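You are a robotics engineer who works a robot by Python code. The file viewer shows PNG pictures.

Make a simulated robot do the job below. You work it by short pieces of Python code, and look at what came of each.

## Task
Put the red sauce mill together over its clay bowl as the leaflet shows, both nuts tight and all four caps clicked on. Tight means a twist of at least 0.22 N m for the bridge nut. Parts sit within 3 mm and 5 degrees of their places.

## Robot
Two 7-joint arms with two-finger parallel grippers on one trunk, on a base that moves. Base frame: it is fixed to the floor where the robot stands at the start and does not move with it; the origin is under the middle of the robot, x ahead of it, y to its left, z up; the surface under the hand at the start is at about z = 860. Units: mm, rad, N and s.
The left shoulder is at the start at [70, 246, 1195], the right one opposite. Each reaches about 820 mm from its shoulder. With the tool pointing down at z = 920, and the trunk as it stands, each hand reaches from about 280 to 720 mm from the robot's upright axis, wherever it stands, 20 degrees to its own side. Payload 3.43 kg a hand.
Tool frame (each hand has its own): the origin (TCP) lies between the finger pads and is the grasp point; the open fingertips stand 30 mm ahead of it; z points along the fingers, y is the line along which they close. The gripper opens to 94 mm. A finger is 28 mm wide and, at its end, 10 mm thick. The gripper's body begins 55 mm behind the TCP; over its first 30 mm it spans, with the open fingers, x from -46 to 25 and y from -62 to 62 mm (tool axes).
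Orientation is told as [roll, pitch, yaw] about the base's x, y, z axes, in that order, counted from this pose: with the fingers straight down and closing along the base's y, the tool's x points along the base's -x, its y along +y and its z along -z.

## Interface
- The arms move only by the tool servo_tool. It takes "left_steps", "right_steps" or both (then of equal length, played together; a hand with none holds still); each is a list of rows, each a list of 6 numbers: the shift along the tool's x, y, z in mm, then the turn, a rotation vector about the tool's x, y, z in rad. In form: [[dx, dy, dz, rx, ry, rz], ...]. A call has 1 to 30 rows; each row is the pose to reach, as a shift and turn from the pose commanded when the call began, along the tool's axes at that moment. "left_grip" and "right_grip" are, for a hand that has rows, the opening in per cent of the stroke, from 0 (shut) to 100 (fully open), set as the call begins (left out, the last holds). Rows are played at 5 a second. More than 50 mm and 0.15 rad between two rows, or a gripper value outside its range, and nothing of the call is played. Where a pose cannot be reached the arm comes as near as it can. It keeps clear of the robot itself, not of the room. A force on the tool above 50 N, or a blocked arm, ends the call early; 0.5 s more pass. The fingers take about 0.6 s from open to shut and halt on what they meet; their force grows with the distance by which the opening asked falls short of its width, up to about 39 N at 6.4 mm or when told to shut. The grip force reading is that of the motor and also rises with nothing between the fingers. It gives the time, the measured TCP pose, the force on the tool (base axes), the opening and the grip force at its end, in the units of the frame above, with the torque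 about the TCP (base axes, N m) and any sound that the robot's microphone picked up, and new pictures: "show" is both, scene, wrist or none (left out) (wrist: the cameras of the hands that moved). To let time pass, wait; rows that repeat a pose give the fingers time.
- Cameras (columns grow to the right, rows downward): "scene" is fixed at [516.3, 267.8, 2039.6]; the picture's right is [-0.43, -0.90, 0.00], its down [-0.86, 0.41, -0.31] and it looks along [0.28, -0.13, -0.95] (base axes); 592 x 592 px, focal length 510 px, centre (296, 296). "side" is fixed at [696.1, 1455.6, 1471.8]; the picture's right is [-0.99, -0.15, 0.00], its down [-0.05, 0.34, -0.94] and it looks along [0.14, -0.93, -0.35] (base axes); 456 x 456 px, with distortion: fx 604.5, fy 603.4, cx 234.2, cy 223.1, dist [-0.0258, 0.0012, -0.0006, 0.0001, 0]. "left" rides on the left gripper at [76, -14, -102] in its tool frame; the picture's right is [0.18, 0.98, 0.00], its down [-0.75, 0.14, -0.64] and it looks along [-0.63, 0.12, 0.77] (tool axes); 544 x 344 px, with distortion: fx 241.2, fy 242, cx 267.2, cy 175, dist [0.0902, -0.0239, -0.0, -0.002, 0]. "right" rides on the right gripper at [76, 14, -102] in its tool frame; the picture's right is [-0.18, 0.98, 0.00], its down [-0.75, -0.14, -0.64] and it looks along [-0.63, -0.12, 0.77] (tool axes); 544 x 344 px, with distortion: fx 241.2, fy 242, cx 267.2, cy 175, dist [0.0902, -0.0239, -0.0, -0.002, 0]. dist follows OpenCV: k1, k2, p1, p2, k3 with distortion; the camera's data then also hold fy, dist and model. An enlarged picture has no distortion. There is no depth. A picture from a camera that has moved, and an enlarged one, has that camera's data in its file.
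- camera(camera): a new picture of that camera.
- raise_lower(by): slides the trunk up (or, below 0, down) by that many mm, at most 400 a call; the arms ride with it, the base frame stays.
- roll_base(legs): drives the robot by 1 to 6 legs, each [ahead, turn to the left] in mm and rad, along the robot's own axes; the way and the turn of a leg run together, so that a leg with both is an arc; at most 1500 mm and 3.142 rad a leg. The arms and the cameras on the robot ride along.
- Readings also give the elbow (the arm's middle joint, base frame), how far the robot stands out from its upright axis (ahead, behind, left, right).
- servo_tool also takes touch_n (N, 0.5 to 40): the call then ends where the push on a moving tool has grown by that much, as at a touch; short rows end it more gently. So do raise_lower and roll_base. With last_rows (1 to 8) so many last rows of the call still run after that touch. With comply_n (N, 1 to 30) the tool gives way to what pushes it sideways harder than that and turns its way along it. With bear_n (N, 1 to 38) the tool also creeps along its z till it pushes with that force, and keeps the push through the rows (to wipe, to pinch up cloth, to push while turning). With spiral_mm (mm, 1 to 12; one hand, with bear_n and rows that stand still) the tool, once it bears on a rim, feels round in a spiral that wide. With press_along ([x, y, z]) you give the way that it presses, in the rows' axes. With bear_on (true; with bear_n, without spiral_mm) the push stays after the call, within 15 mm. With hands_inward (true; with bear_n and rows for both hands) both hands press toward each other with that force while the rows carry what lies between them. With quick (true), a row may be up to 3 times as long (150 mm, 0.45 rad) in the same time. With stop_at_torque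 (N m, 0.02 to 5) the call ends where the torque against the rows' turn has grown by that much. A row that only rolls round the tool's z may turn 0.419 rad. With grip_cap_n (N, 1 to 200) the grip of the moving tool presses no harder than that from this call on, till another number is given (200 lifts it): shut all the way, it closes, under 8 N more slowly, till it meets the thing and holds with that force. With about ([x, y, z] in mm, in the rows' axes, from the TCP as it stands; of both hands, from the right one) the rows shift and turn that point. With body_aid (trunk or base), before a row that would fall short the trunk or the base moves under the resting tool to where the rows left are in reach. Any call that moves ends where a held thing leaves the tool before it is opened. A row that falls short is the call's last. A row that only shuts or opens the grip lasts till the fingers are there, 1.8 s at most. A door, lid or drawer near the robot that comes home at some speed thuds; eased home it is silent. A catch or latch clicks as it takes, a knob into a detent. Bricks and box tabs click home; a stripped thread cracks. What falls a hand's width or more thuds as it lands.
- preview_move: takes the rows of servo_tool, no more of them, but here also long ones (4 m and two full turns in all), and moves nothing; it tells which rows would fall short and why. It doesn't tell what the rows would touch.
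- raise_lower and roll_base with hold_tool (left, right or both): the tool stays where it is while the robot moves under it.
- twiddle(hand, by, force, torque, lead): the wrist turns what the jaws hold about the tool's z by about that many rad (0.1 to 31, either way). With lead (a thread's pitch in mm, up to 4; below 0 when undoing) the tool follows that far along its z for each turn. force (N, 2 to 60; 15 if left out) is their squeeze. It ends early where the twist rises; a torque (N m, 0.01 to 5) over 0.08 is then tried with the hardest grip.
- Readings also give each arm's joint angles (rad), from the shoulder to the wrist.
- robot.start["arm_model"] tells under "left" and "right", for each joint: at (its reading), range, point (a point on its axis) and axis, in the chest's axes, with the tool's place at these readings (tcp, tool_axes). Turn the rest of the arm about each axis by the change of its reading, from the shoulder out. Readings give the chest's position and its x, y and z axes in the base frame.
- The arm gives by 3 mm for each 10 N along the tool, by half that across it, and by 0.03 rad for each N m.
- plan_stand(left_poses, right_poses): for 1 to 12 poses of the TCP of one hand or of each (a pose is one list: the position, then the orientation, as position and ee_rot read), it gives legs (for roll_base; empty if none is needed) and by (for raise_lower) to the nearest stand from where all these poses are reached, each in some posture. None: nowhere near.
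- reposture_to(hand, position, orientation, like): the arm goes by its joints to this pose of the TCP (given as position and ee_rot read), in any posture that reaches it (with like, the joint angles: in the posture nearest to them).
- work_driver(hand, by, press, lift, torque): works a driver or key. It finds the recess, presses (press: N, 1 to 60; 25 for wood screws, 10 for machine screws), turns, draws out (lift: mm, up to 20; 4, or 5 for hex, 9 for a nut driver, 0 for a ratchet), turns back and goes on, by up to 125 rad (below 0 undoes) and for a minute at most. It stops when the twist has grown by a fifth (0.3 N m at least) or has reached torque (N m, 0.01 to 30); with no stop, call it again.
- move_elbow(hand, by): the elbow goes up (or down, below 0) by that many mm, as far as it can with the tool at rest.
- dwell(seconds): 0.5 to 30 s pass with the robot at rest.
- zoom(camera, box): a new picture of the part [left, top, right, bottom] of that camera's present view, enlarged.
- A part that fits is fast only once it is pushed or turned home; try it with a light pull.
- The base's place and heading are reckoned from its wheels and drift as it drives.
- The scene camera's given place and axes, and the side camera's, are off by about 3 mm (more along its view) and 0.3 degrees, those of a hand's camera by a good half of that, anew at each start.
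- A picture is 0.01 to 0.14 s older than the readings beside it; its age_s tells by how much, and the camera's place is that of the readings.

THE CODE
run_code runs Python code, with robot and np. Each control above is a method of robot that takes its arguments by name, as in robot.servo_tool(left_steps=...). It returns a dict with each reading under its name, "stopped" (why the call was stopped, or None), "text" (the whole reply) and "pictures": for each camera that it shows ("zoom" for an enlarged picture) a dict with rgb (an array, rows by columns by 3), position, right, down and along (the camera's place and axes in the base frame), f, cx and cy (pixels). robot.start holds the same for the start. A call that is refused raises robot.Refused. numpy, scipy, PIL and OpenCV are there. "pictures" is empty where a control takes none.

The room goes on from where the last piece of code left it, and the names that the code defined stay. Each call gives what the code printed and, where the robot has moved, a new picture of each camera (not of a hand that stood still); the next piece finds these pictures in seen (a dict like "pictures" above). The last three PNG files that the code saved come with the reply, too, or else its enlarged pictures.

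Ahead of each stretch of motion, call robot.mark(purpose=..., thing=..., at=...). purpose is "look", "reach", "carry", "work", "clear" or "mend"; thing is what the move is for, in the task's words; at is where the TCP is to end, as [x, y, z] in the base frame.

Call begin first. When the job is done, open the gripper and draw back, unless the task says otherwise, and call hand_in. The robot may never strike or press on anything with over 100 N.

Request:
begin()

```text
The code runs in /workdir/runs/start0.
t: 0.0
left_position: [490.4, 322.8, 1194.2]
left_ee_rot: [0.0, -0.001, -0.001]
left_ft_force: [0.2, -0.5, -0.8]
left_wrist_torque: [-0.01, -0.01, 0.02]
left_width: 94.1
left_grasp_force: 0.1
left_joint angles: [2.873, -0.04, -0.244, 1.656, 0.529, -1.463, 0.161]
left_elbow: [176.8, 241.4, 1469.4]
right_position: [478.2, -181.0, 1154.6]
right_ee_rot: [0.001, -0.001, -0.001]
right_ft_force: [0.1, 0.5, 0.3]
right_wrist_torque: [0.0, -0.01, -0.02]
right_width: 93.9
right_grasp_force: 0.0
right_joint angles: [2.756, 0.375, 0.48, 1.784, -0.122, -1.431, 0.972]
right_elbow: [198.8, -338.3, 1437.9]
trunk travel left (down, up): [-775.0, 65.0]
robot x, y, heading: [1.8, 0.8, -0.003]
stands out: [538.0, 272.0, 385.0, 413.0]
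chest position: [0.5, -0.5, 1194.3]
chest axes: [[1.0, 0.0, -0.0001], [0.0, 1.0, 0.0], [0.0001, 0.0, 1.0]]
at 0 s; pictures: scene, right, left, side
```

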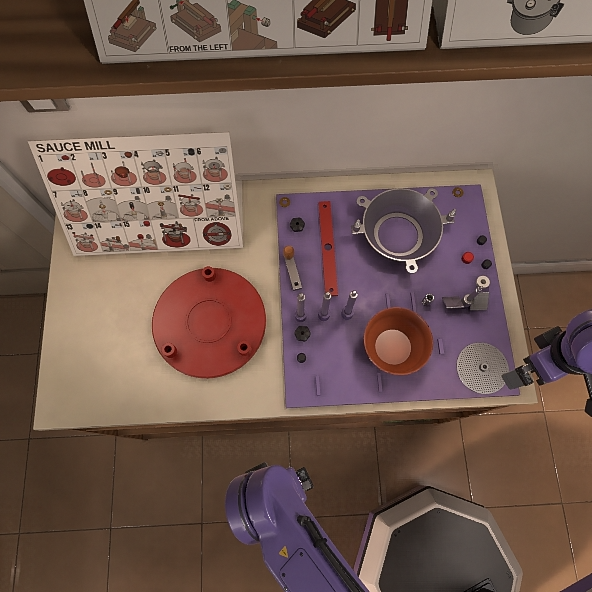

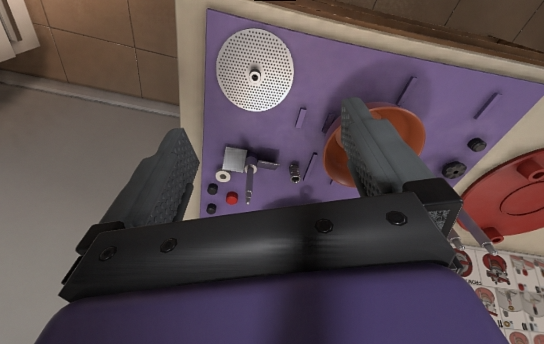

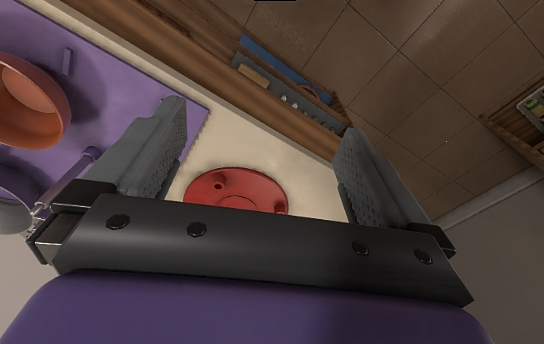

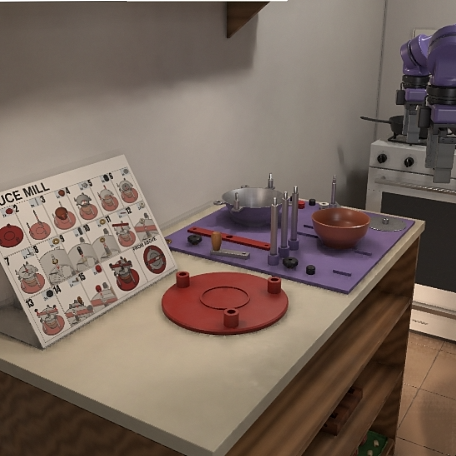

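```python
from PIL import Image
import cv2
def save(p,name):
    Image.fromarray(p['rgb'].astype(np.uint8)).save(name)
r=robot.zoom(camera='scene',box=[25,125,250,265])
print(r['text']); p=r['pictures']['zoom']; print(p['rgb'].shape, {k:v for k,v in p.items() if k!='rgb'})
print(robot.start.keys())
print(robot.start['arm_model'])
```

```text
2.63 times; it has an f, cx and cy of its own
(592, 592, 3) {'position': array([ 516.3,  267.8, 2039.6]), 'right': array([-0.4284, -0.9036,  0.    ]), 'down': array([-0.8595,  0.4075, -0.3086]), 'along': array([ 0.2789, -0.1322, -0.9512]), 'f': 1342.8, 'cx': 713.0, 'cy': 561.7, 'age_s': 0.046}
dict_keys(['stopped', 'text', 't', 'left_position', 'left_ee_rot', 'left_ft_force', 'left_wrist_torque', 'left_width', 'left_grasp_force', 'left_joint angles', 'left_elbow', 'right_position', 'right_ee_rot', 'right_ft_force', 'right_wrist_torque', 'right_width', 'right_grasp_force', 'right_joint angles', 'right_elbow', 'trunk travel left (down, up)', 'robot x, y, heading', 'stands out', 'chest position', 'chest axes', 'pictures', 'arm_model'])
{'left': {'at': [2.87281, -0.03944, -0.244, 1.65702, 0.52901, -1.46311, 0.16109], 'range': [[-1.15192, 2.96706], [-0.40143, 2.56563], [-2.56563, 2.56563], [0.03491, 2.51327], [-2.86234, 2.86234], [-2.86234, 2.86234], [-3.00197, 3.00197]], 'point': [[69.8, 177.1, 0.1], [69.8, 246.3, 0.1], [92.9, 242.8, 83.8], [174.5, 242.0, 271.6], [282.3, 267.5, 264.1], [489.7, 323.0, 188.9], [489.7, 323.0, 133.9]], 'axis': [[0.0, -1.0, 0.0], [-0.9641, 0.0, 0.2655], [-0.2653, 0.0395, -0.9634], [-0.2227, 0.9696, 0.1011], [-0.9118, -0.2439, 0.3305], [-0.1387, -0.8549, 0.4999], [-0.0002, -0.0003, 1.0]], 'slides': [False, False, False, False, False, False, False], 'tcp': [489.7, 323.1, -1.1], 'tool_axes': [[-1.0, -0.0003, -0.0002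], [-0.0003, 1.0, 0.0003], [0.0002, 0.0003, -1.0]]}, 'right': {'at': [2.7564, 0.37507, 0.48031, 1.78373, -0.12287, -1.43047, 0.97162], 'range': [[-1.15192, 2.96706], [-0.40143, 2.56563], [-2.56563, 2.56563], [0.03491, 2.51327], [-2.86234, 2.86234], [-2.86234, 2.86234], [-3.00197, 3.00197]], 'point': [[69.8, -177.1, 0.1], [69.8, -246.3, 0.1], [100.2, -278.1, 75.0], [197.3, -339.6, 244.5], [297.7, -294.3, 230.5], [477.7, -181.1, 149.9], [477.8, -181.1, 94.9]], 'axis': [[0.0, -1.0, 0.0], [0.9268, 0.0, -0.3756], [0.3495, -0.3663, 0.8624], [-0.3062, 0.8252, 0.4746], [0.7916, 0.4977, -0.3545], [0.7152, -0.4886, -0.4998], [0.0006, 0.0001, -1.0]], 'slides': [False, False, False, False, False, False, False], 'tcp': [477.9, -181.1, -40.1], 'tool_axes': [[-1.0, 0.0004, -0.0006], [0.0004, 1.0, 0.0001], [0.0006, 0.0001, -1.0]]}}
at 0 s; pictures: 002_zoom.png
```

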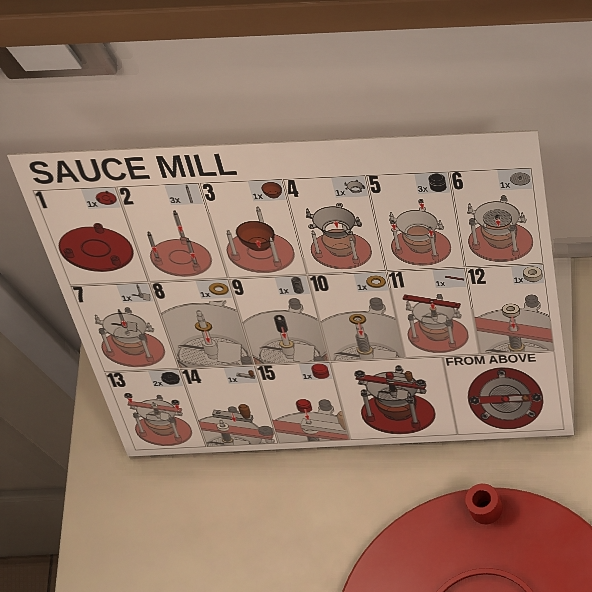

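```python
robot.zoom(camera='scene',box=[35,143,135,243])
robot.zoom(camera='scene',box=[135,138,235,238])
robot.zoom(camera='scene',box=[60,190,155,285])
```

```text
at 0 s; pictures: 003_zoom.png, 004_zoom.png, 005_zoom.png
```

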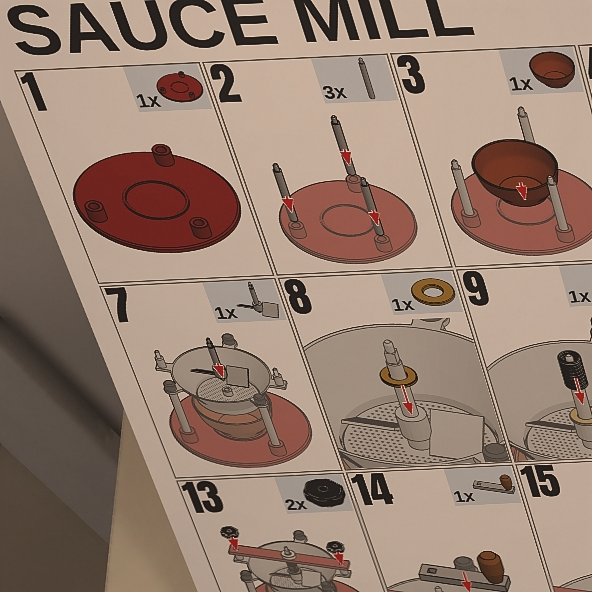

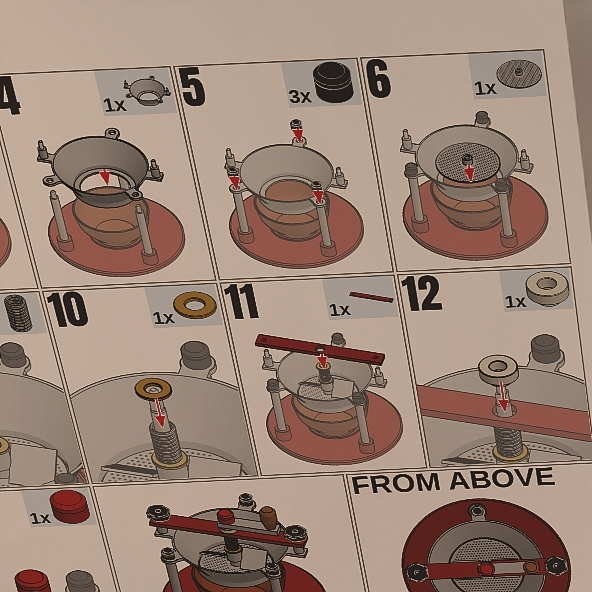

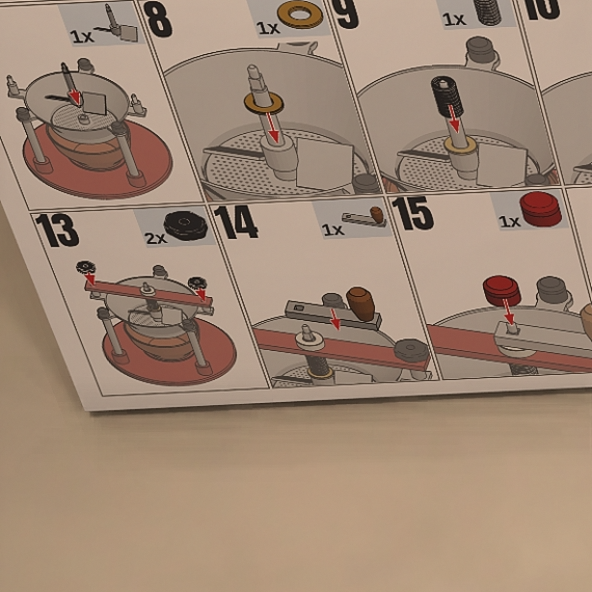

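```python
robot.zoom(camera='scene',box=[150,180,245,275])
robot.zoom(camera='side',box=[0,170,110,280])
robot.zoom(camera='side',box=[70,170,180,280])
```

```text
at 0 s; pictures: 006_zoom.png, 007_zoom.png, 008_zoom.png
```

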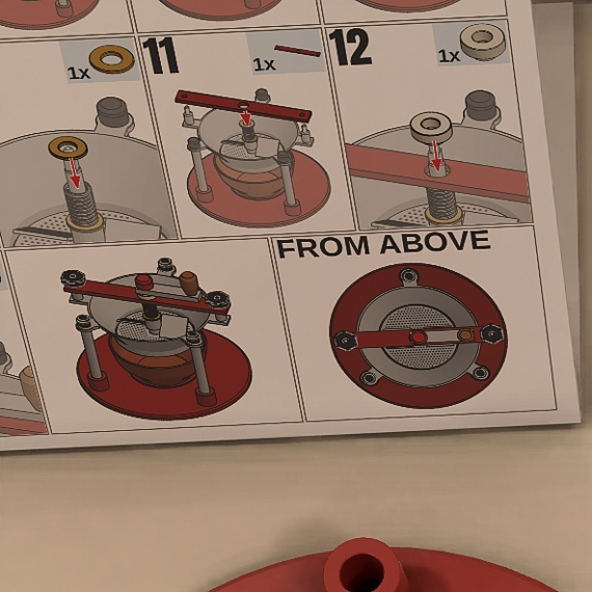

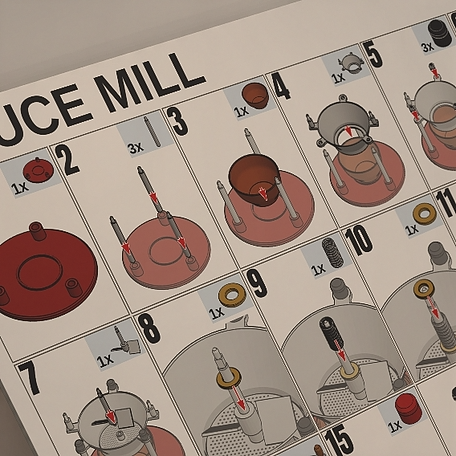

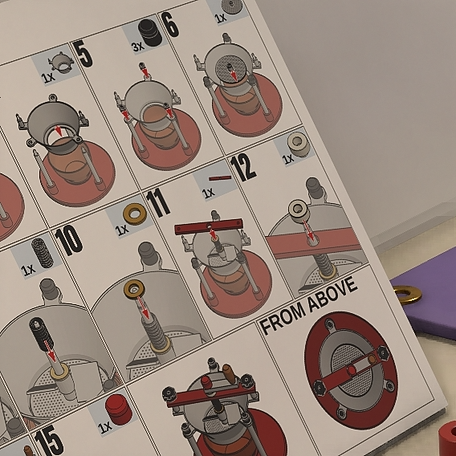

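```python
robot.zoom(camera='scene',box=[265,175,395,305])
robot.zoom(camera='scene',box=[385,170,515,300])
robot.zoom(camera='scene',box=[270,280,400,410])
```

```text
at 0 s; pictures: 009_zoom.png, 010_zoom.png, 011_zoom.png
```

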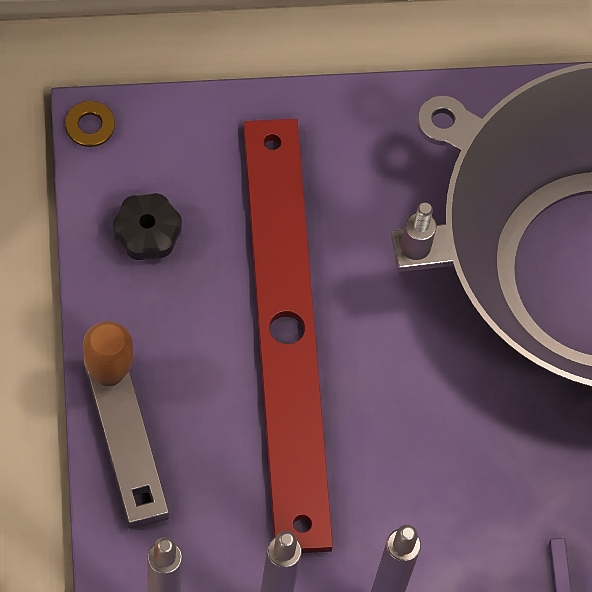

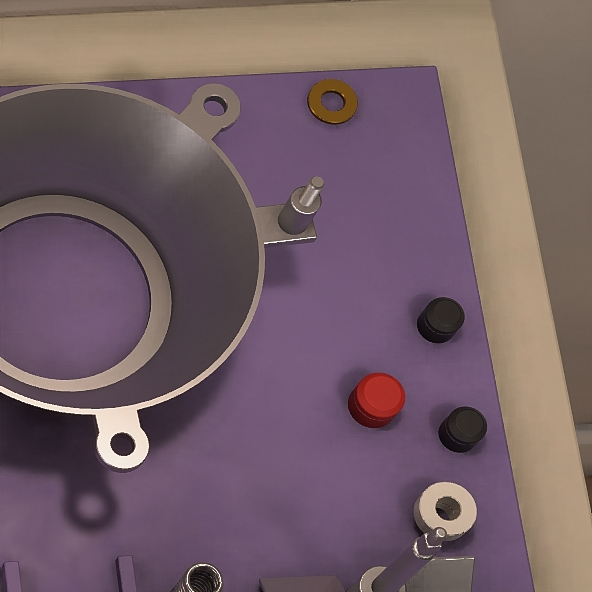

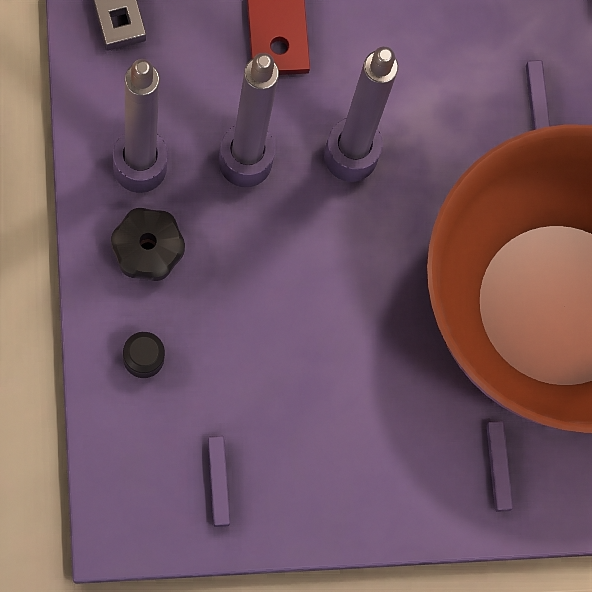

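```python
robot.zoom(camera='scene',box=[400,275,530,405])
robot.zoom(camera='scene',box=[145,260,275,390])
robot.zoom(camera='side',box=[160,150,430,420])
```

```text
at 0 s; pictures: 012_zoom.png, 013_zoom.png, 014_zoom.png
```

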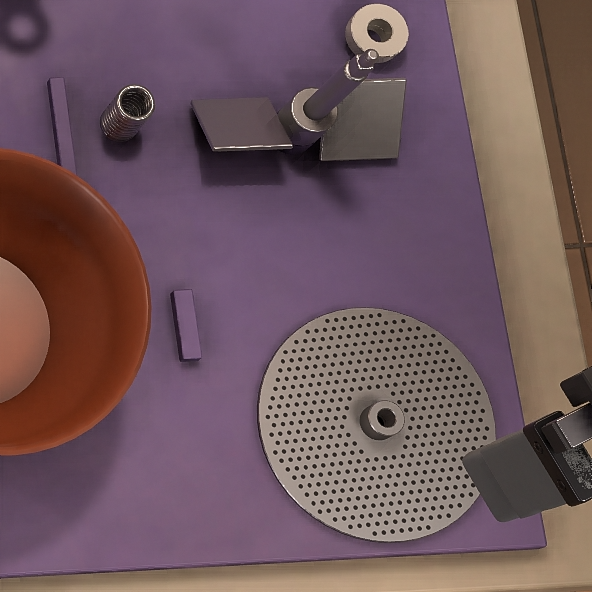

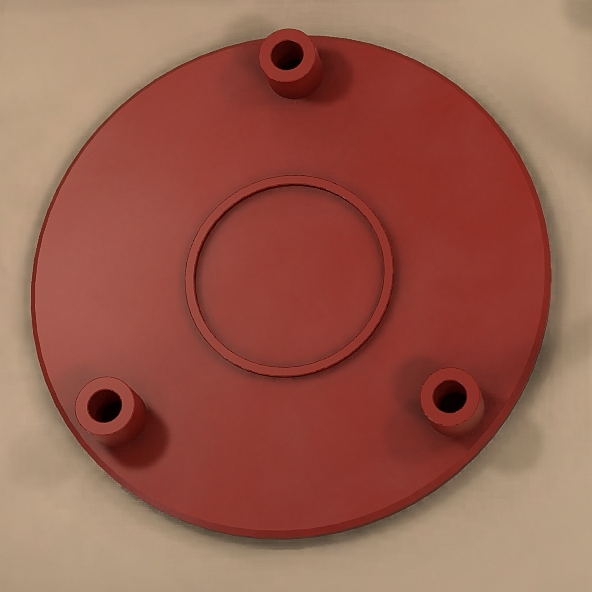

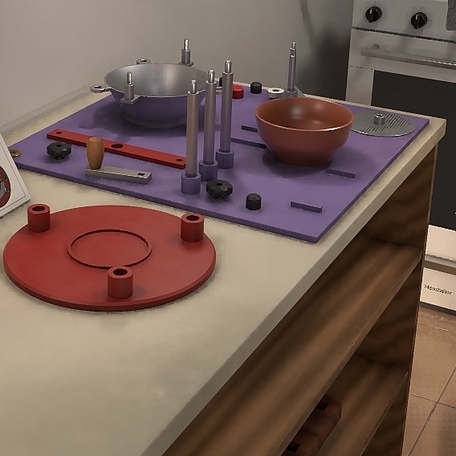

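```python
from scipy.spatial.transform import Rotation as Rot
from scipy.optimize import least_squares
import pickle
np.set_printoptions(precision=2,suppress=True,linewidth=160)
Z={}
def zm(name,cam,box):
    r=robot.zoom(camera=cam,box=[float(b) for b in box]); p=r['pictures']['zoom']; Z[name]=p; return p
def ray(p,u,v):
    if 'dist' in p and p.get('dist') is not None:
        K=np.array([[p['f'],0,p['cx']],[0,p.get('fy',p['f']),p['cy']],[0,0,1.]])
        x,y=cv2.undistortPoints(np.array([[[u,v]]],float),K,np.array(p['dist'],float))[0,0]
    else:
        x=(u-p['cx'])/p['f']; y=(v-p['cy'])/p.get('fy',p['f'])
    d=x*np.array(p['right'])+y*np.array(p['down'])+np.array(p['along'])
    return np.array(p['position'],float),d/np.linalg.norm(d)
def onz(p,u,v,z):
    o,d=ray(p,u,v); return o+d*(z-o[2])/d[2]
def proj(p,X):
    X=np.atleast_2d(np.array(X,float))-np.array(p['position'])
    c=np.stack([X@np.array(p['right']),X@np.array(p['down']),X@np.array(p['along'])],1)
    x=c[:,0]/c[:,2];y=c[:,1]/c[:,2]
    if 'dist' in p and p.get('dist') is not None:
        k1,k2,p1,p2,k3=p['dist']; r2=x*x+y*y; s=1+k1*r2+k2*r2*r2+k3*r2**3
        x,y=x*s+2*p1*x*y+p2*(r2+2*x*x), y*s+p1*(r2+2*y*y)+2*p2*x*y
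    return np.stack([p['f']*x+p['cx'],p.get('fy',p['f'])*y+p['cy']],1).squeeze()
def tri(*obs):
    A=np.zeros((3,3));b=np.zeros(3);rs=[]
    for p,u,v in obs:
        o,d=ray(p,u,v);M=np.eye(3)-np.outer(d,d);A+=M;b+=M@o;rs.append((o,M))
    X=np.linalg.solve(A,b)
    return X,[round(float(np.linalg.norm(M@(X-o))),2) for o,M in rs]
zm('s_posts','side',[250,170,326,246+0]);zm('s_posts2','side',[250,215,326,291]);zm('s_hop','side',[213,165,289,241])
print({k:v for k,v in robot.start['pictures']['side'].items() if k!='rgb'})
print({k:v for k,v in Z['s_posts'].items() if k!='rgb'})
```

```text
{'position': array([ 696.1, 1455.6, 1471.8]), 'right': array([-0.99, -0.15,  0.  ]), 'down': array([-0.05,  0.34, -0.94]), 'along': array([ 0.14, -0.93, -0.35]), 'f': 604.5, 'cx': 234.2, 'cy': 223.1, 'fy': 603.4, 'dist': array([-0.03,  0.  , -0.  ,  0.  ,  0.  ]), 'model': 'radial', 'age_s': 0.033}
{'position': array([ 696.1, 1455.6, 1471.8]), 'right': array([-0.99, -0.15,  0.  ]), 'down': array([-0.05,  0.34, -0.94]), 'along': array([ 0.14, -0.93, -0.35]), 'f': 3620.4, 'cx': -94.6, 'cy': 318.6, 'age_s': 0.033}
at 0 s; pictures: 015_zoom.png, 016_zoom.png, 017_zoom.png
```

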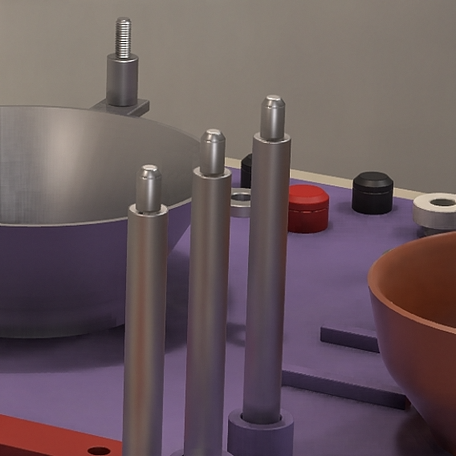

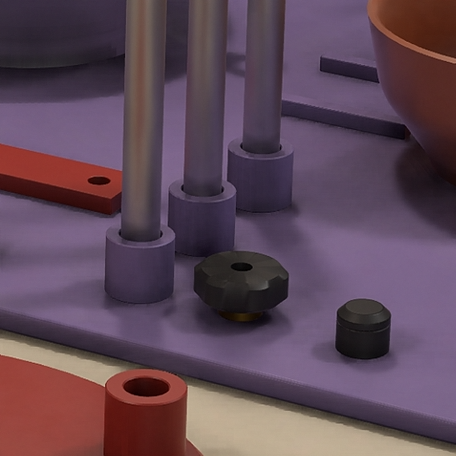

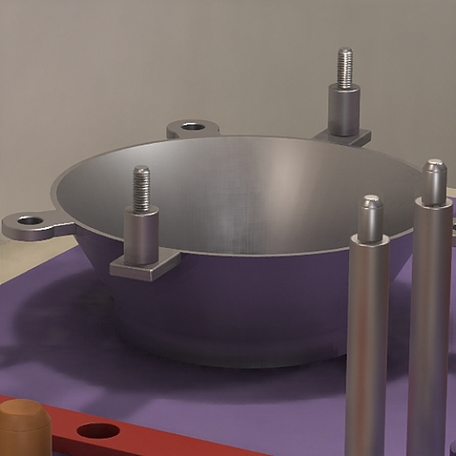

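```python
zm('s_bowl','side',[300,170,376,246]);zm('s_crank','side',[180,205,256,281]);zm('s_base','side',[158,230,294,366])
```

```text
at 0 s; pictures: 018_zoom.png, 019_zoom.png, 020_zoom.png
```

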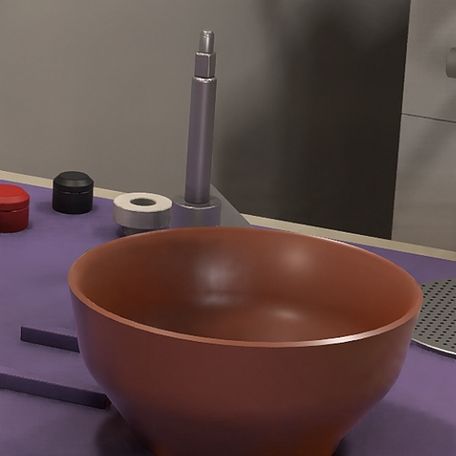

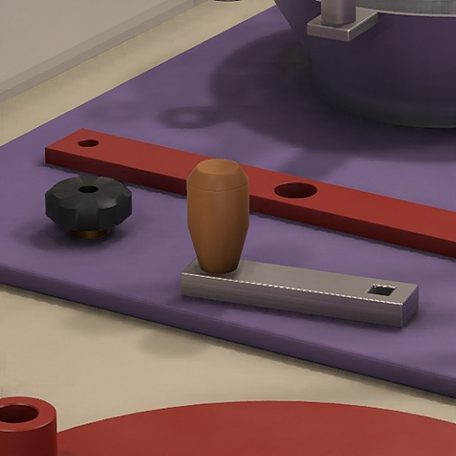

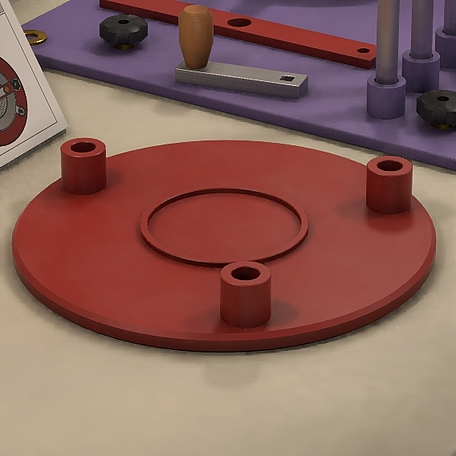

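```python
zm('c1','scene',[265,175,395,305]);zm('c2','scene',[385,170,515,300]);zm('c3','scene',[270,280,400,410]);zm('c4','scene',[400,275,530,405]);zm('c5','scene',[145,260,275,390])
def T(name,*o):
    X,e=tri(*[(Z[a],u,v) for a,u,v in o]); print(name,X,e); return X
T('post1 tip',('c3',141.5,68),('s_posts',149.5,168))
T('post2 tip',('c3',263,61.5),('s_posts',213.5,132))
T('post3 tip',('c3',384.5,54),('s_posts',274,98))
T('post1 shoulder',('c3',141.5,79),('s_posts',148,210))
T('post2 shoulder',('c3',262,72),('s_posts',211.5,172))
T('post3 shoulder',('c3',381,65),('s_posts',272,138))
T('hold1 top',('c3',139.5,158),('s_posts2',140,235))
T('hold2 top',('c3',246.5,154),('s_posts2',202,189))
T('hold3 top',('c3',353.5,150),('s_posts2',261,147))
T('sockA',('c5',287,54.5),('s_base',83,147))
T('sockB',('c5',449.5,396),('s_base',389.5,165.5))
T('sockC',('c5',104,406),('s_base',245.5,272.5))
T('ring',('c5',289.5,275),('s_base',224.5,226))
T('nut near',('c3',148,241),('s_posts2',241.5,266.5))
T('cap near',('c3',145,351),('s_posts2',363,306))
T('nut far',('c1',147.5,221),('s_crank',89,188.5))
T('bridge mid',('c1',287,327),('s_crank',295.5,190))
T('bridge far',('c1',272.5,142),('s_crank',88,143))
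T('bridge near',('c1',302.5,523.5),('s_posts2',98.5,180.5))
T('crank hole',('c1',143,495),('s_crank',382,290))
T('crank knob',('c1',107.5,340),('s_crank',218,166))
T('studL',('c1',425,208),('s_hop',141.5,168))
T('studR',('c2',317.5,183),('s_hop',345.5,49))
T('earL',('c1',443,118),('s_hop',29.5,221))
T('earR',('c2',215.5,105),('s_hop',193,126.5))
T('earN',('c2',122.5,443.5),('s_posts',241,197))
T('rotor tip',('c4',372,54),('s_bowl',207.5,32))
T('spacer',('c4',379,30.5),('s_bowl',143,201))
T('redcap',('c2',380,394),('s_posts',307,191))
T('cap3',('c2',466,425),('s_posts',373.5,176))
zm('t','side',[350,180,426,256])
zm('t2','side',[140,200,216,276])
zm('t3','side',[300,210,376,286])
```

```text
post1 tip [ 808.56  117.9  1036.67] [0.55, 0.55]
post2 tip [ 787.66   66.63 1036.46] [0.45, 0.45]
post3 tip [ 766.88   15.06 1036.29] [0.11, 0.11]
post1 shoulder [ 808.77  117.62 1019.35] [0.54, 0.54]
post2 shoulder [ 787.97   65.89 1019.34] [0.5, 0.5]
post3 shoulder [ 767.15   14.59 1018.83] [0.08, 0.08]
hold1 top [807.93 118.35 894.  ] [1.71, 1.71]
hold2 top [786.59  67.94 894.59] [2.07, 2.07]
hold3 top [765.2   17.39 894.55] [2.25, 2.25]
sockA [995.65 273.16 899.95] [0.87, 0.87]
sockB [792.34 269.01 899.62] [0.95, 0.95]
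sockC [861.53 426.71 900.52] [1.21, 1.21]
ring [892.97 318.61 873.02] [0.8, 0.8]
nut near [766.79 132.79 889.56] [0.88, 0.88]
cap near [717.27 158.32 887.19] [1.35, 1.35]
nut far [1023.25   23.93  890.24] [0.51, 0.51]
bridge mid [939.24 -20.   877.44] [0.57, 0.57]
bridge far [1042.91  -62.56  877.58] [0.6, 0.6]
bridge near [835.32  22.71 877.17] [0.84, 0.84]
crank hole [884.5   92.49 880.47] [0.6, 0.6]
crank knob [955.17  79.51 926.13] [0.82, 0.82]
studL [930.29 -86.59 979.27] [0.18, 0.18]
studR [ 858.95 -300.56  978.69] [0.29, 0.29]
earL [ 990.55 -134.42  935.21] [0.43, 0.43]
earR [ 936.09 -298.47  935.12] [0.03, 0.03]
earN [ 788.7  -158.47  934.73] [0.52, 0.52]
rotor tip [ 669.34 -249.68  994.54] [0.07, 0.07]
spacer [ 695.23 -313.69  886.12] [0.48, 0.48]
redcap [ 765.05 -314.63  887.98] [0.41, 0.41]
cap3 [ 731.38 -347.42  886.87] [0.57, 0.57]
at 0 s; pictures: 026_zoom.png, 027_zoom.png, 028_zoom.png
```

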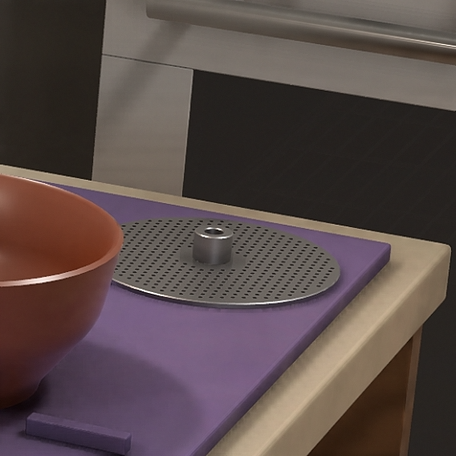

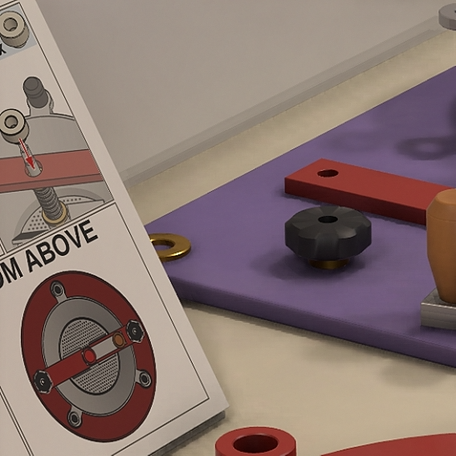

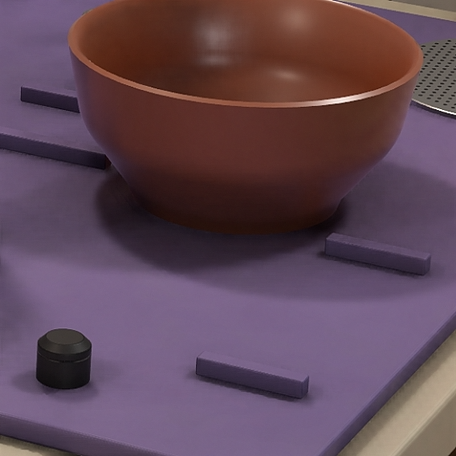

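```python
S=robot.start['pictures']['scene']
for n,(u,v) in dict(FL=(34,430),FR=(536,403),BR=(491,170),BM=(245,181),Lm=(55,220)).items(): print(n,onz(S,u,v,860))
for n,(u,v) in dict(mFL=(286,406),mFR=(519,394),mBR=(481,185),mBL=(276,194)).items(): print(n,onz(S,u,v,868))
print('washerL',onz(Z['c1'],90,123,870),'washerR',onz(Z['c2'],333,101,870))
T('washerL',('c1',90,122.5),('t2',165,243))
T('sieve',('c4',386,416),('t',213.5,231))
for n,(u,v) in dict(a=(430,487),b=(497,507),c=(378,510),d=(522,575),e=(357,580)).items(): print(n,onz(S,u,v,250),onz(S,u,v,350))
zm('t','scene',[330,400,530,592])
zm('t2','scene',[0,0,592,592])
r=robot.plan_stand(left_poses=[[893,319,1000,0,0,0],[808,118,1000,0,0,0]],right_poses=[[1080,25,880,0,0,0],[930,-350,880,0,0,0]]);print(r['text'])
r=robot.plan_stand(right_poses=[[1080,25,880,0,0,0]]);print(r['text'])
r=robot.plan_stand(right_poses=[[930,-350,880,0,0,0]]);print(r['text'])
r=robot.plan_stand(left_poses=[[996,273,1020,0,0,0]]);print(r['text'])
```

```text
FL [828.46 769.05 860.  ]
FR [ 397.02 -279.87  860.  ]
BR [ 957.68 -511.42  860.  ]
BM [1205.81   88.89  860.  ]
Lm [1310.08  572.43  860.  ]
mFL [633.79 237.09 868.  ]
mFR [ 431.31 -252.52  868.  ]
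mBR [ 927.83 -458.87  868.  ]
mBL [1131.98   33.05  868.  ]
washerL [1100.36   22.81  870.  ] washerR [ 934.5  -393.27  870.  ]
washerL [1098.17   23.58  874.26] [0.31, 0.31]
sieve [ 518.94 -208.91  884.94] [0.37, 0.37]
a [255.9  -96.16 250.  ] [270.45 -75.82 350.  ]
b [ 109.66 -262.36  250.  ] [ 132.38 -232.74  350.  ]
c [267.39  91.4  250.  ] [281.3  101.25 350.  ]
d [ -91.94 -226.87  250.  ] [ -57.95 -199.23  350.  ]
e [117.   246.37 250.  ] [139.31 247.56 350.  ]
legs: None
by: None
legs: [[0.0, 0.876], [585.8, 0.0], [0.0, -0.353]]
by: -100.0
legs: [[0.0, -1.012], [707.5, 0.0], [0.0, 2.059]]
by: 0.0
legs: [[0.0, 0.644], [375.0, 0.0], [0.0, -1.691]]
by: 0.0
at 0 s; pictures: scene, side, 029_zoom.png, 030_zoom.png
```

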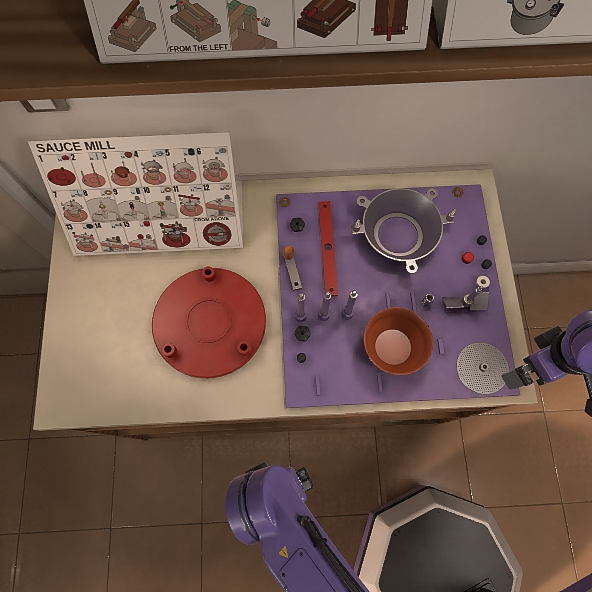

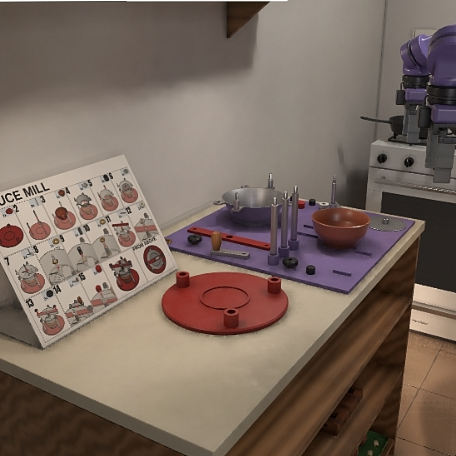

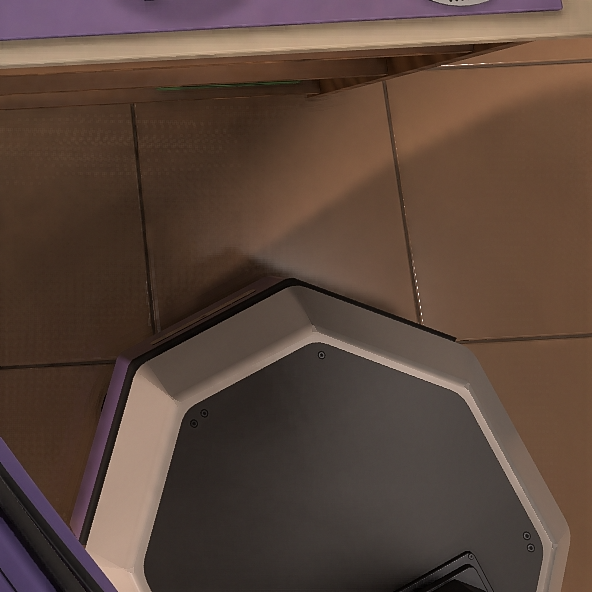

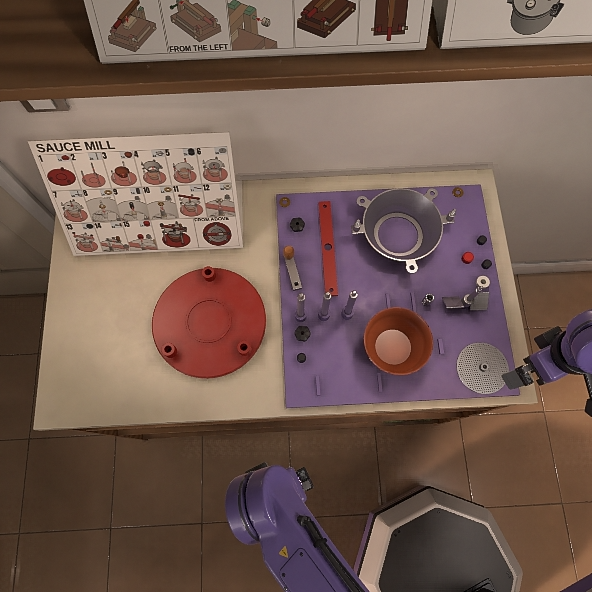

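```python
AM=robot.start['arm_model']
TH=np.arctan2(-(828.46-397.02),769.05+279.87); print(np.degrees(TH))
U=np.array([np.cos(TH),np.sin(TH),0]);V=np.array([-np.sin(TH),np.cos(TH),0])
def uv(X): X=np.array(X,float); return np.array([X[:2]@U[:2],X[:2]@V[:2]])
def xy(u,v): return (u*U+v*V)[:2]
R0=np.array([[-1,0,0],[0,1,0],[0,0,-1.]])
def Rz(a): return Rot.from_rotvec([0,0,a]).as_matrix()
def Rtool(rpy): return Rot.from_euler('xyz',rpy).as_matrix()@R0
def rpy_of(R): return Rot.from_matrix(R@R0.T).as_euler('xyz')
def rodr(a,t):
    K=np.array([[0,-a[2],a[1]],[a[2],0,-a[0]],[-a[1],a[0],0]]); return np.eye(3)+np.sin(t)*K+(1-np.cos(t))*K@K
def fk(h,q,full=False):
    m=AM[h];R=np.eye(3);t=np.zeros(3);P=[];A=[]
    for i in range(7):
        a=np.array(m['axis'][i]);a=a/np.linalg.norm(a);p=np.array(m['point'][i])
        P.append(R@p+t);A.append(R@a)
        Ri=rodr(a,q[i]-m['at'][i]); t=R@(p-Ri@p)+t; R=R@Ri
    pos=R@np.array(m['tcp'])+t; Rt=R@np.array(m['tool_axes']).T
    return (pos,Rt,np.array(P),np.array(A)) if full else (pos,Rt)
def ik(h,pos,R,q0,it=80,marg=0.05):
    rg=np.array(AM[h]['range']);q=np.array(q0,float)
    for k in range(it):
        p,Rc,P,A=fk(h,q,True)
        e=np.r_[(pos-p)/300,Rot.from_matrix(R@Rc.T).as_rotvec()]
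        if np.linalg.norm(e)<1e-3: break
        J=np.vstack([np.cross(A,p-P).T/300,A.T])
        act=np.ones(7,bool)
        for _ in range(3):
            Jm=J*act
            dq=Jm.T@np.linalg.solve(Jm@Jm.T+0.003*np.eye(6),e)
            bad=((q<=rg[:,0]+marg+1e-6)&(dq<0))|((q>=rg[:,1]-marg-1e-6)&(dq>0))
            if not (bad&act).any(): break
            act&=~bad
        n=np.abs(dq).max()
        if n>0.3: dq*=0.3/n
        q=np.clip(q+dq,rg[:,0]+marg,rg[:,1]-marg)
    return q,np.linalg.norm(e[:3])*300,np.linalg.norm(e[3:])
for h in ['left','right']:
    q=np.array(AM[h]['at'])
    for e in [0.035,0.2,0.3,0.5,0.8,1.2,2.0,2.5]:
        q[3]=e;p,R,P,A=fk(h,q,True);print(e,round(np.linalg.norm(P[5]-P[1])),end='; ')
    print()
parts=dict(base=(893,318.6),A=(995.65,273.16),B=(792.3,269),C=(861.5,426.7),p1=(808.6,117.8),p3=(767,15),wL=(1098,23.6),wR=(932,-392),nutF=(1023,24),nutN=(767,133),capN=(717,158),hop=(895,-194),bridge=(939,-20),sieve=(519,-209),rotor=(669,-250),cap3=(731,-347),red=(765,-315),spacer=(695,-314),crank=(920,86))
for k,v in parts.items(): print(k,uv(v))
print('edge',uv((397,-280)),'back',uv((957.7,-511.4)))
# cabinet foot corner seen in the last zoom
p=zm('t','scene',[330,400,530,592])
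print('foot',uv(onz(p,310,97,0)),uv(onz(p,530,42,830)))
for z in (100,200,300): print(z,[onz(p,*w,z).round(0) for w in [(282,277),(120,352),(468,343),(570,530)]])
zm('t2','side',[300,230,456,456])
```

```text
-22.358262785174393
0.035 625; 0.2 627; 0.3 626; 0.5 619; 0.8 598; 1.2 549; 2.0 389; 2.5 257; 
0.035 625; 0.2 627; 0.3 626; 0.5 619; 0.8 598; 1.2 549; 2.0 389; 2.5 257; 
base [704.67 634.34]
A [816.89 631.37]
B [630.41 550.17]
C [634.42 722.33]
p1 [703.   416.53]
p3 [703.63 305.64]
wL [1006.48  439.5 ]
wR [1011.05   -8.  ]
nutF [936.96 411.34]
nutN [658.75 414.77]
capN [603.   418.87]
hop [901.51 161.04]
bridge [876.02 338.7 ]
sieve [559.49   4.14]
rotor [713.81  23.28]
cap3 [808.04 -42.84]
red [827.31  -0.32]
spacer [762.2  -26.02]
crank [818.12 429.5 ]
edge [ 473.67 -107.93] back [1080.24 -108.65]
foot [ 483.15 -101.  ] [472.11 -57.76]
100 [array([ 245., -114.,  100.]), array([255., 102., 100.]), array([  86., -277.,  100.]), array([-134., -277.,  100.])]
200 [array([259., -94., 200.]), array([268., 110., 200.]), array([ 109., -249.,  200.]), array([-100., -249.,  200.])]
300 [array([273., -74., 300.]), array([282., 119., 300.]), array([ 131., -221.,  300.]), array([ -67., -221.,  300.])]
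at 0 s; pictures: 036_zoom.png, 037_zoom.png
```

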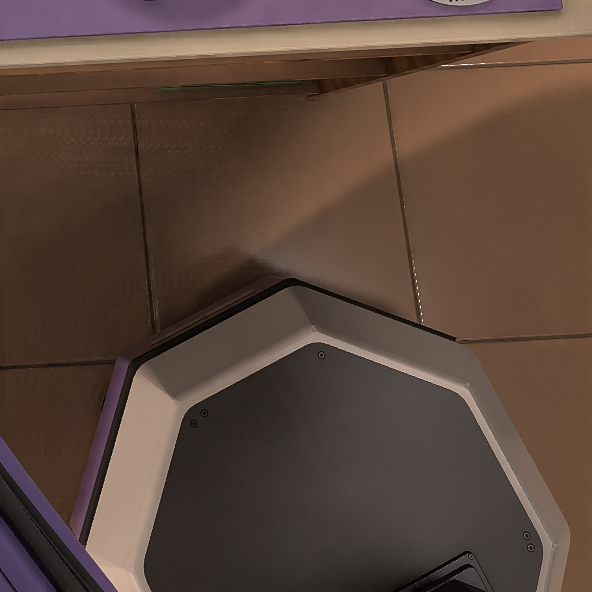

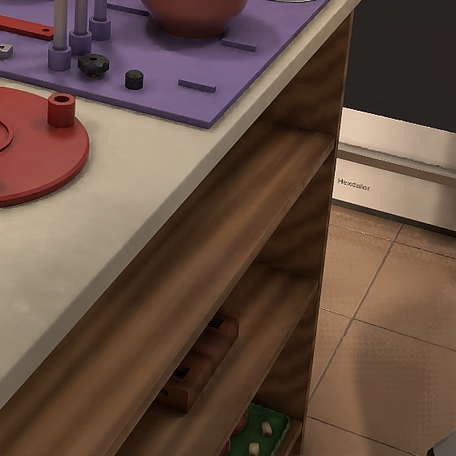

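```python
st=dict(robot.start)
def pose(h,s=None):
    s=s or st
    return np.array(s[h+'_position'],float),Rtool(s[h+'_ee_rot'])
def rel(p0,R0_,p,R): return list(R0_.T@(np.array(p)-p0))+list(Rot.from_matrix(R0_.T@R).as_rotvec())
def emu(u0,v0,hd,dz,tu,tv,tz,yaw):
    d=Rz(-hd)@np.array([tu-u0,tv-v0,tz-dz]); return d+np.array([0.5,-0.5,0]),Rz(yaw-hd)@R0
p0,Rr=pose('right')
import re
for hd,u0,vs in [(74,178,212),(60,178,212)]:
  hd=np.radians(hd); v0=vs-70*np.sin(hd)+246*np.cos(hd)
  for dz in (0,-90):
    for name,t,yaw in [('wR',(1011,-8,901),-20),('wL',(1006.5,439.5,901),20),('sieve',(560,4,905),-30),('A',(817,631,1130),32)]:
        p,R=emu(u0,v0,hd,dz,*t,np.radians(yaw))
        mid=(p0+p)/2; 
        r=robot.preview_move(right_steps=[rel(p0,Rr,p,R)])
        q,e1,e2=ik('right',p-np.array([0.5,-0.5,1194.3]),R,AM['right']['at'])
        print(round(np.degrees(hd)),dz,name,p.round(0),r['text'][:330].replace('\n',' | '),q,round(e1,1))
```

```text
74 0 wR [  18. -862.  901.] every row is in reach [ 2.68  1.92  1.57  0.31 -2.09 -1.86  0.64] 0.2
74 0 wL [ 447. -734.  901.] every row is in reach [ 1.59  1.    0.45  0.36 -0.06 -1.49  0.54] 0.2
74 0 sieve [ -95. -425.  905.] right hand would fall short: row 1 (row 1: joint 1, 4 at its end (1 is at the shoulder); short by 477.0 mm and 1.292 rad; another posture of the arm reaches the last pose; with body_aid the robot looks for a place from which the rows are in reach) [ 1.78  2.52  1.13  2.46 -0.64 -2.81  2.95] 195.5
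74 0 A [ 579. -499. 1130.] every row is in reach [ 2.39  0.59  0.13  0.96 -0.01 -1.68  1.  ] 0.1
74 -90 wR [  18. -862.  991.] every row is in reach [ 2.57  1.92  1.78  0.54 -1.97 -2.23  0.87] 0.1
74 -90 wL [ 447. -734.  991.] every row is in reach [ 2.04  1.01  0.12  0.56 -0.06 -1.58  0.63] 0.2
74 -90 sieve [ -95. -425.  995.] right hand would fall short: row 1 (row 1: joint 1, 4 at its end (1 is at the shoulder); short by 447.0 mm and 1.257 rad; the last pose is in reach with the trunk moved by -100.0 mm; with body_aid the robot looks for a place from which the rows are in reach) [ 1.67  2.52  1.5   2.46 -0.33 -2.81  2.95] 210.3
74 -90 A [ 579. -499. 1220.] every row is in reach [ 2.38  0.52  0.15  0.69  0.2  -2.03  1.1 ] 0.1
60 0 wR [ 172. -863.  901.] right hand would fall short: row 1 (row 1: joint 1 at its end (1 is at the shoulder); short by 9.0 mm and 0.017 rad; the last pose is in reach with the trunk moved by -50.0 mm; with body_aid the robot looks for a place from which the rows are in reach) [ 2.92  1.7   0.    0.36 -0.92 -1.63  0.64] 6.3
60 0 wL [ 558. -635.  901.] right hand would fall short: row 1 (row 1: the arm is stretched; short by 9.0 mm and 0.017 rad; the last pose is in reach with the trunk moved by -50.0 mm; with body_aid the robot looks for a place from which the rows are in reach) [ 1.48  0.71  0.5   0.19  0.02 -1.57  0.53] 3.7
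60 0 sieve [ -43. -467.  905.] right hand would fall short: row 1 (row 1: joint 1, 4 at its end (1 is at the shoulder); short by 441.0 mm and 1.065 rad; another posture of the arm reaches the last pose; with body_aid the robot looks for a place from which the rows are in reach) [ 1.85  2.52  1.16  2.46 -0.65 -2.81  2.81] 164.2
60 0 A [ 629. -376. 1130.] every row is in reach [ 2.27  0.4   0.29  0.91  0.03 -1.7   0.98] 0.0
60 -90 wR [ 172. -863.  991.] every row is in reach [ 2.92  1.66  0.56  0.36 -1.27 -1.96  0.79] 0.2
60 -90 wL [ 558. -635.  991.] every row is in reach [ 1.8   0.76  0.34  0.4  -0.01 -1.66  0.62] 0.2
60 -90 sieve [ -43. -467.  995.] right hand would fall short: row 1 (row 1: joint 1, 4 at its end (1 is at the shoulder); short by 409.0 mm and 1.03 rad; the last pose is in reach with the trunk moved by 50.0 mm; with body_aid the robot looks for a place from which the rows are in reach) [ 1.74  2.52  1.53  2.46 -0.35 -2.81  2.77] 169.3
60 -90 A [ 629. -376. 1220.] every row is in reach [ 2.26  0.33  0.31  0.62  0.24 -2.06  1.09] 0.1
at 0 s; pictures: scene, side
```

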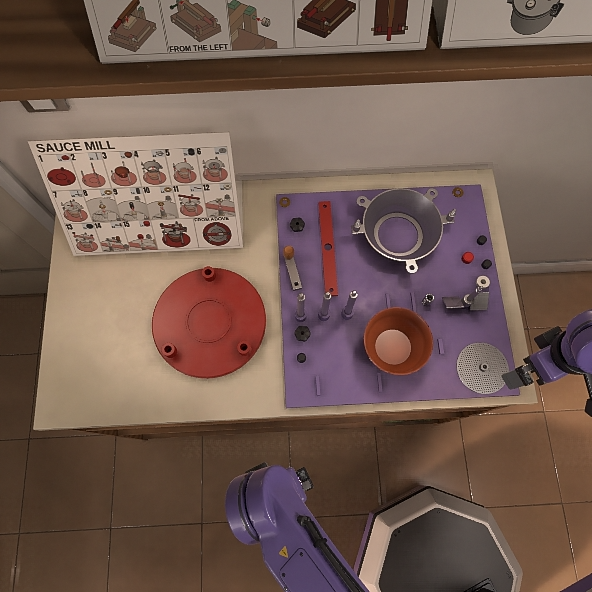

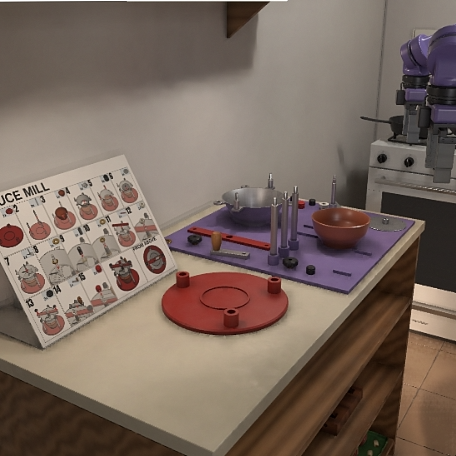

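```python
zm('r1','right',[195,130,315,220]);zm('r2','right',[200,15,330,120]);zm('r3','right',[420,110,544,260])
print({k:v for k,v in Z['r1'].items() if k!='rgb'},Z['r1']['rgb'].shape)
SD=robot.start['pictures']['side']
for w in [(228,38),(268,2),(228,2)]:
    o,d=ray(SD,*w)
    for uu in (1080,1110):
        X=o+d*(uu-o@U)/(d@U);print(w,uv(X),X[2])
for w in [(0,100),(300,89),(591,77),(0,93),(300,66),(100,63)]:
    print(w,[uv(onz(S,*w,z)).round(0) for z in (1400,1450,1500)])
```

```text
{'position': array([ 402.1, -167. , 1256.3]), 'right': array([0.18, 0.98, 0.  ]), 'down': array([ 0.75, -0.14,  0.64]), 'along': array([ 0.63, -0.12, -0.77]), 'f': 932.2, 'cx': 318.1, 'cy': 172.7, 'age_s': 0.034} (346, 544, 3)
(228, 38) [1080.     14.45] 1363.7086482349491
(228, 38) [1110.    -33.93] 1360.4329409974425
(268, 2) [1080.   -233.39] 1464.4858202282194
(268, 2) [1110.   -289.28] 1464.2641640899287
(228, 2) [1080.    13.8] 1465.1890165271932
(228, 2) [1110.   -34.6] 1464.9886707450812
(0, 100) [array([916., 862.]), array([874., 829.]), array([831., 796.])]
(300, 89) [array([912., 410.]), array([870., 412.]), array([828., 415.])]
(591, 77) [array([911., -36.]), array([869.,   1.]), array([827.,  39.])]
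(0, 93) [array([929., 863.]), array([885., 831.]), array([842., 798.])]
(300, 66) [array([955., 407.]), array([910., 410.]), array([865., 413.])]
(100, 63) [array([977., 716.]), array([930., 695.]), array([883., 673.])]
at 0 s; pictures: 055_zoom.png, 056_zoom.png, 057_zoom.png
```

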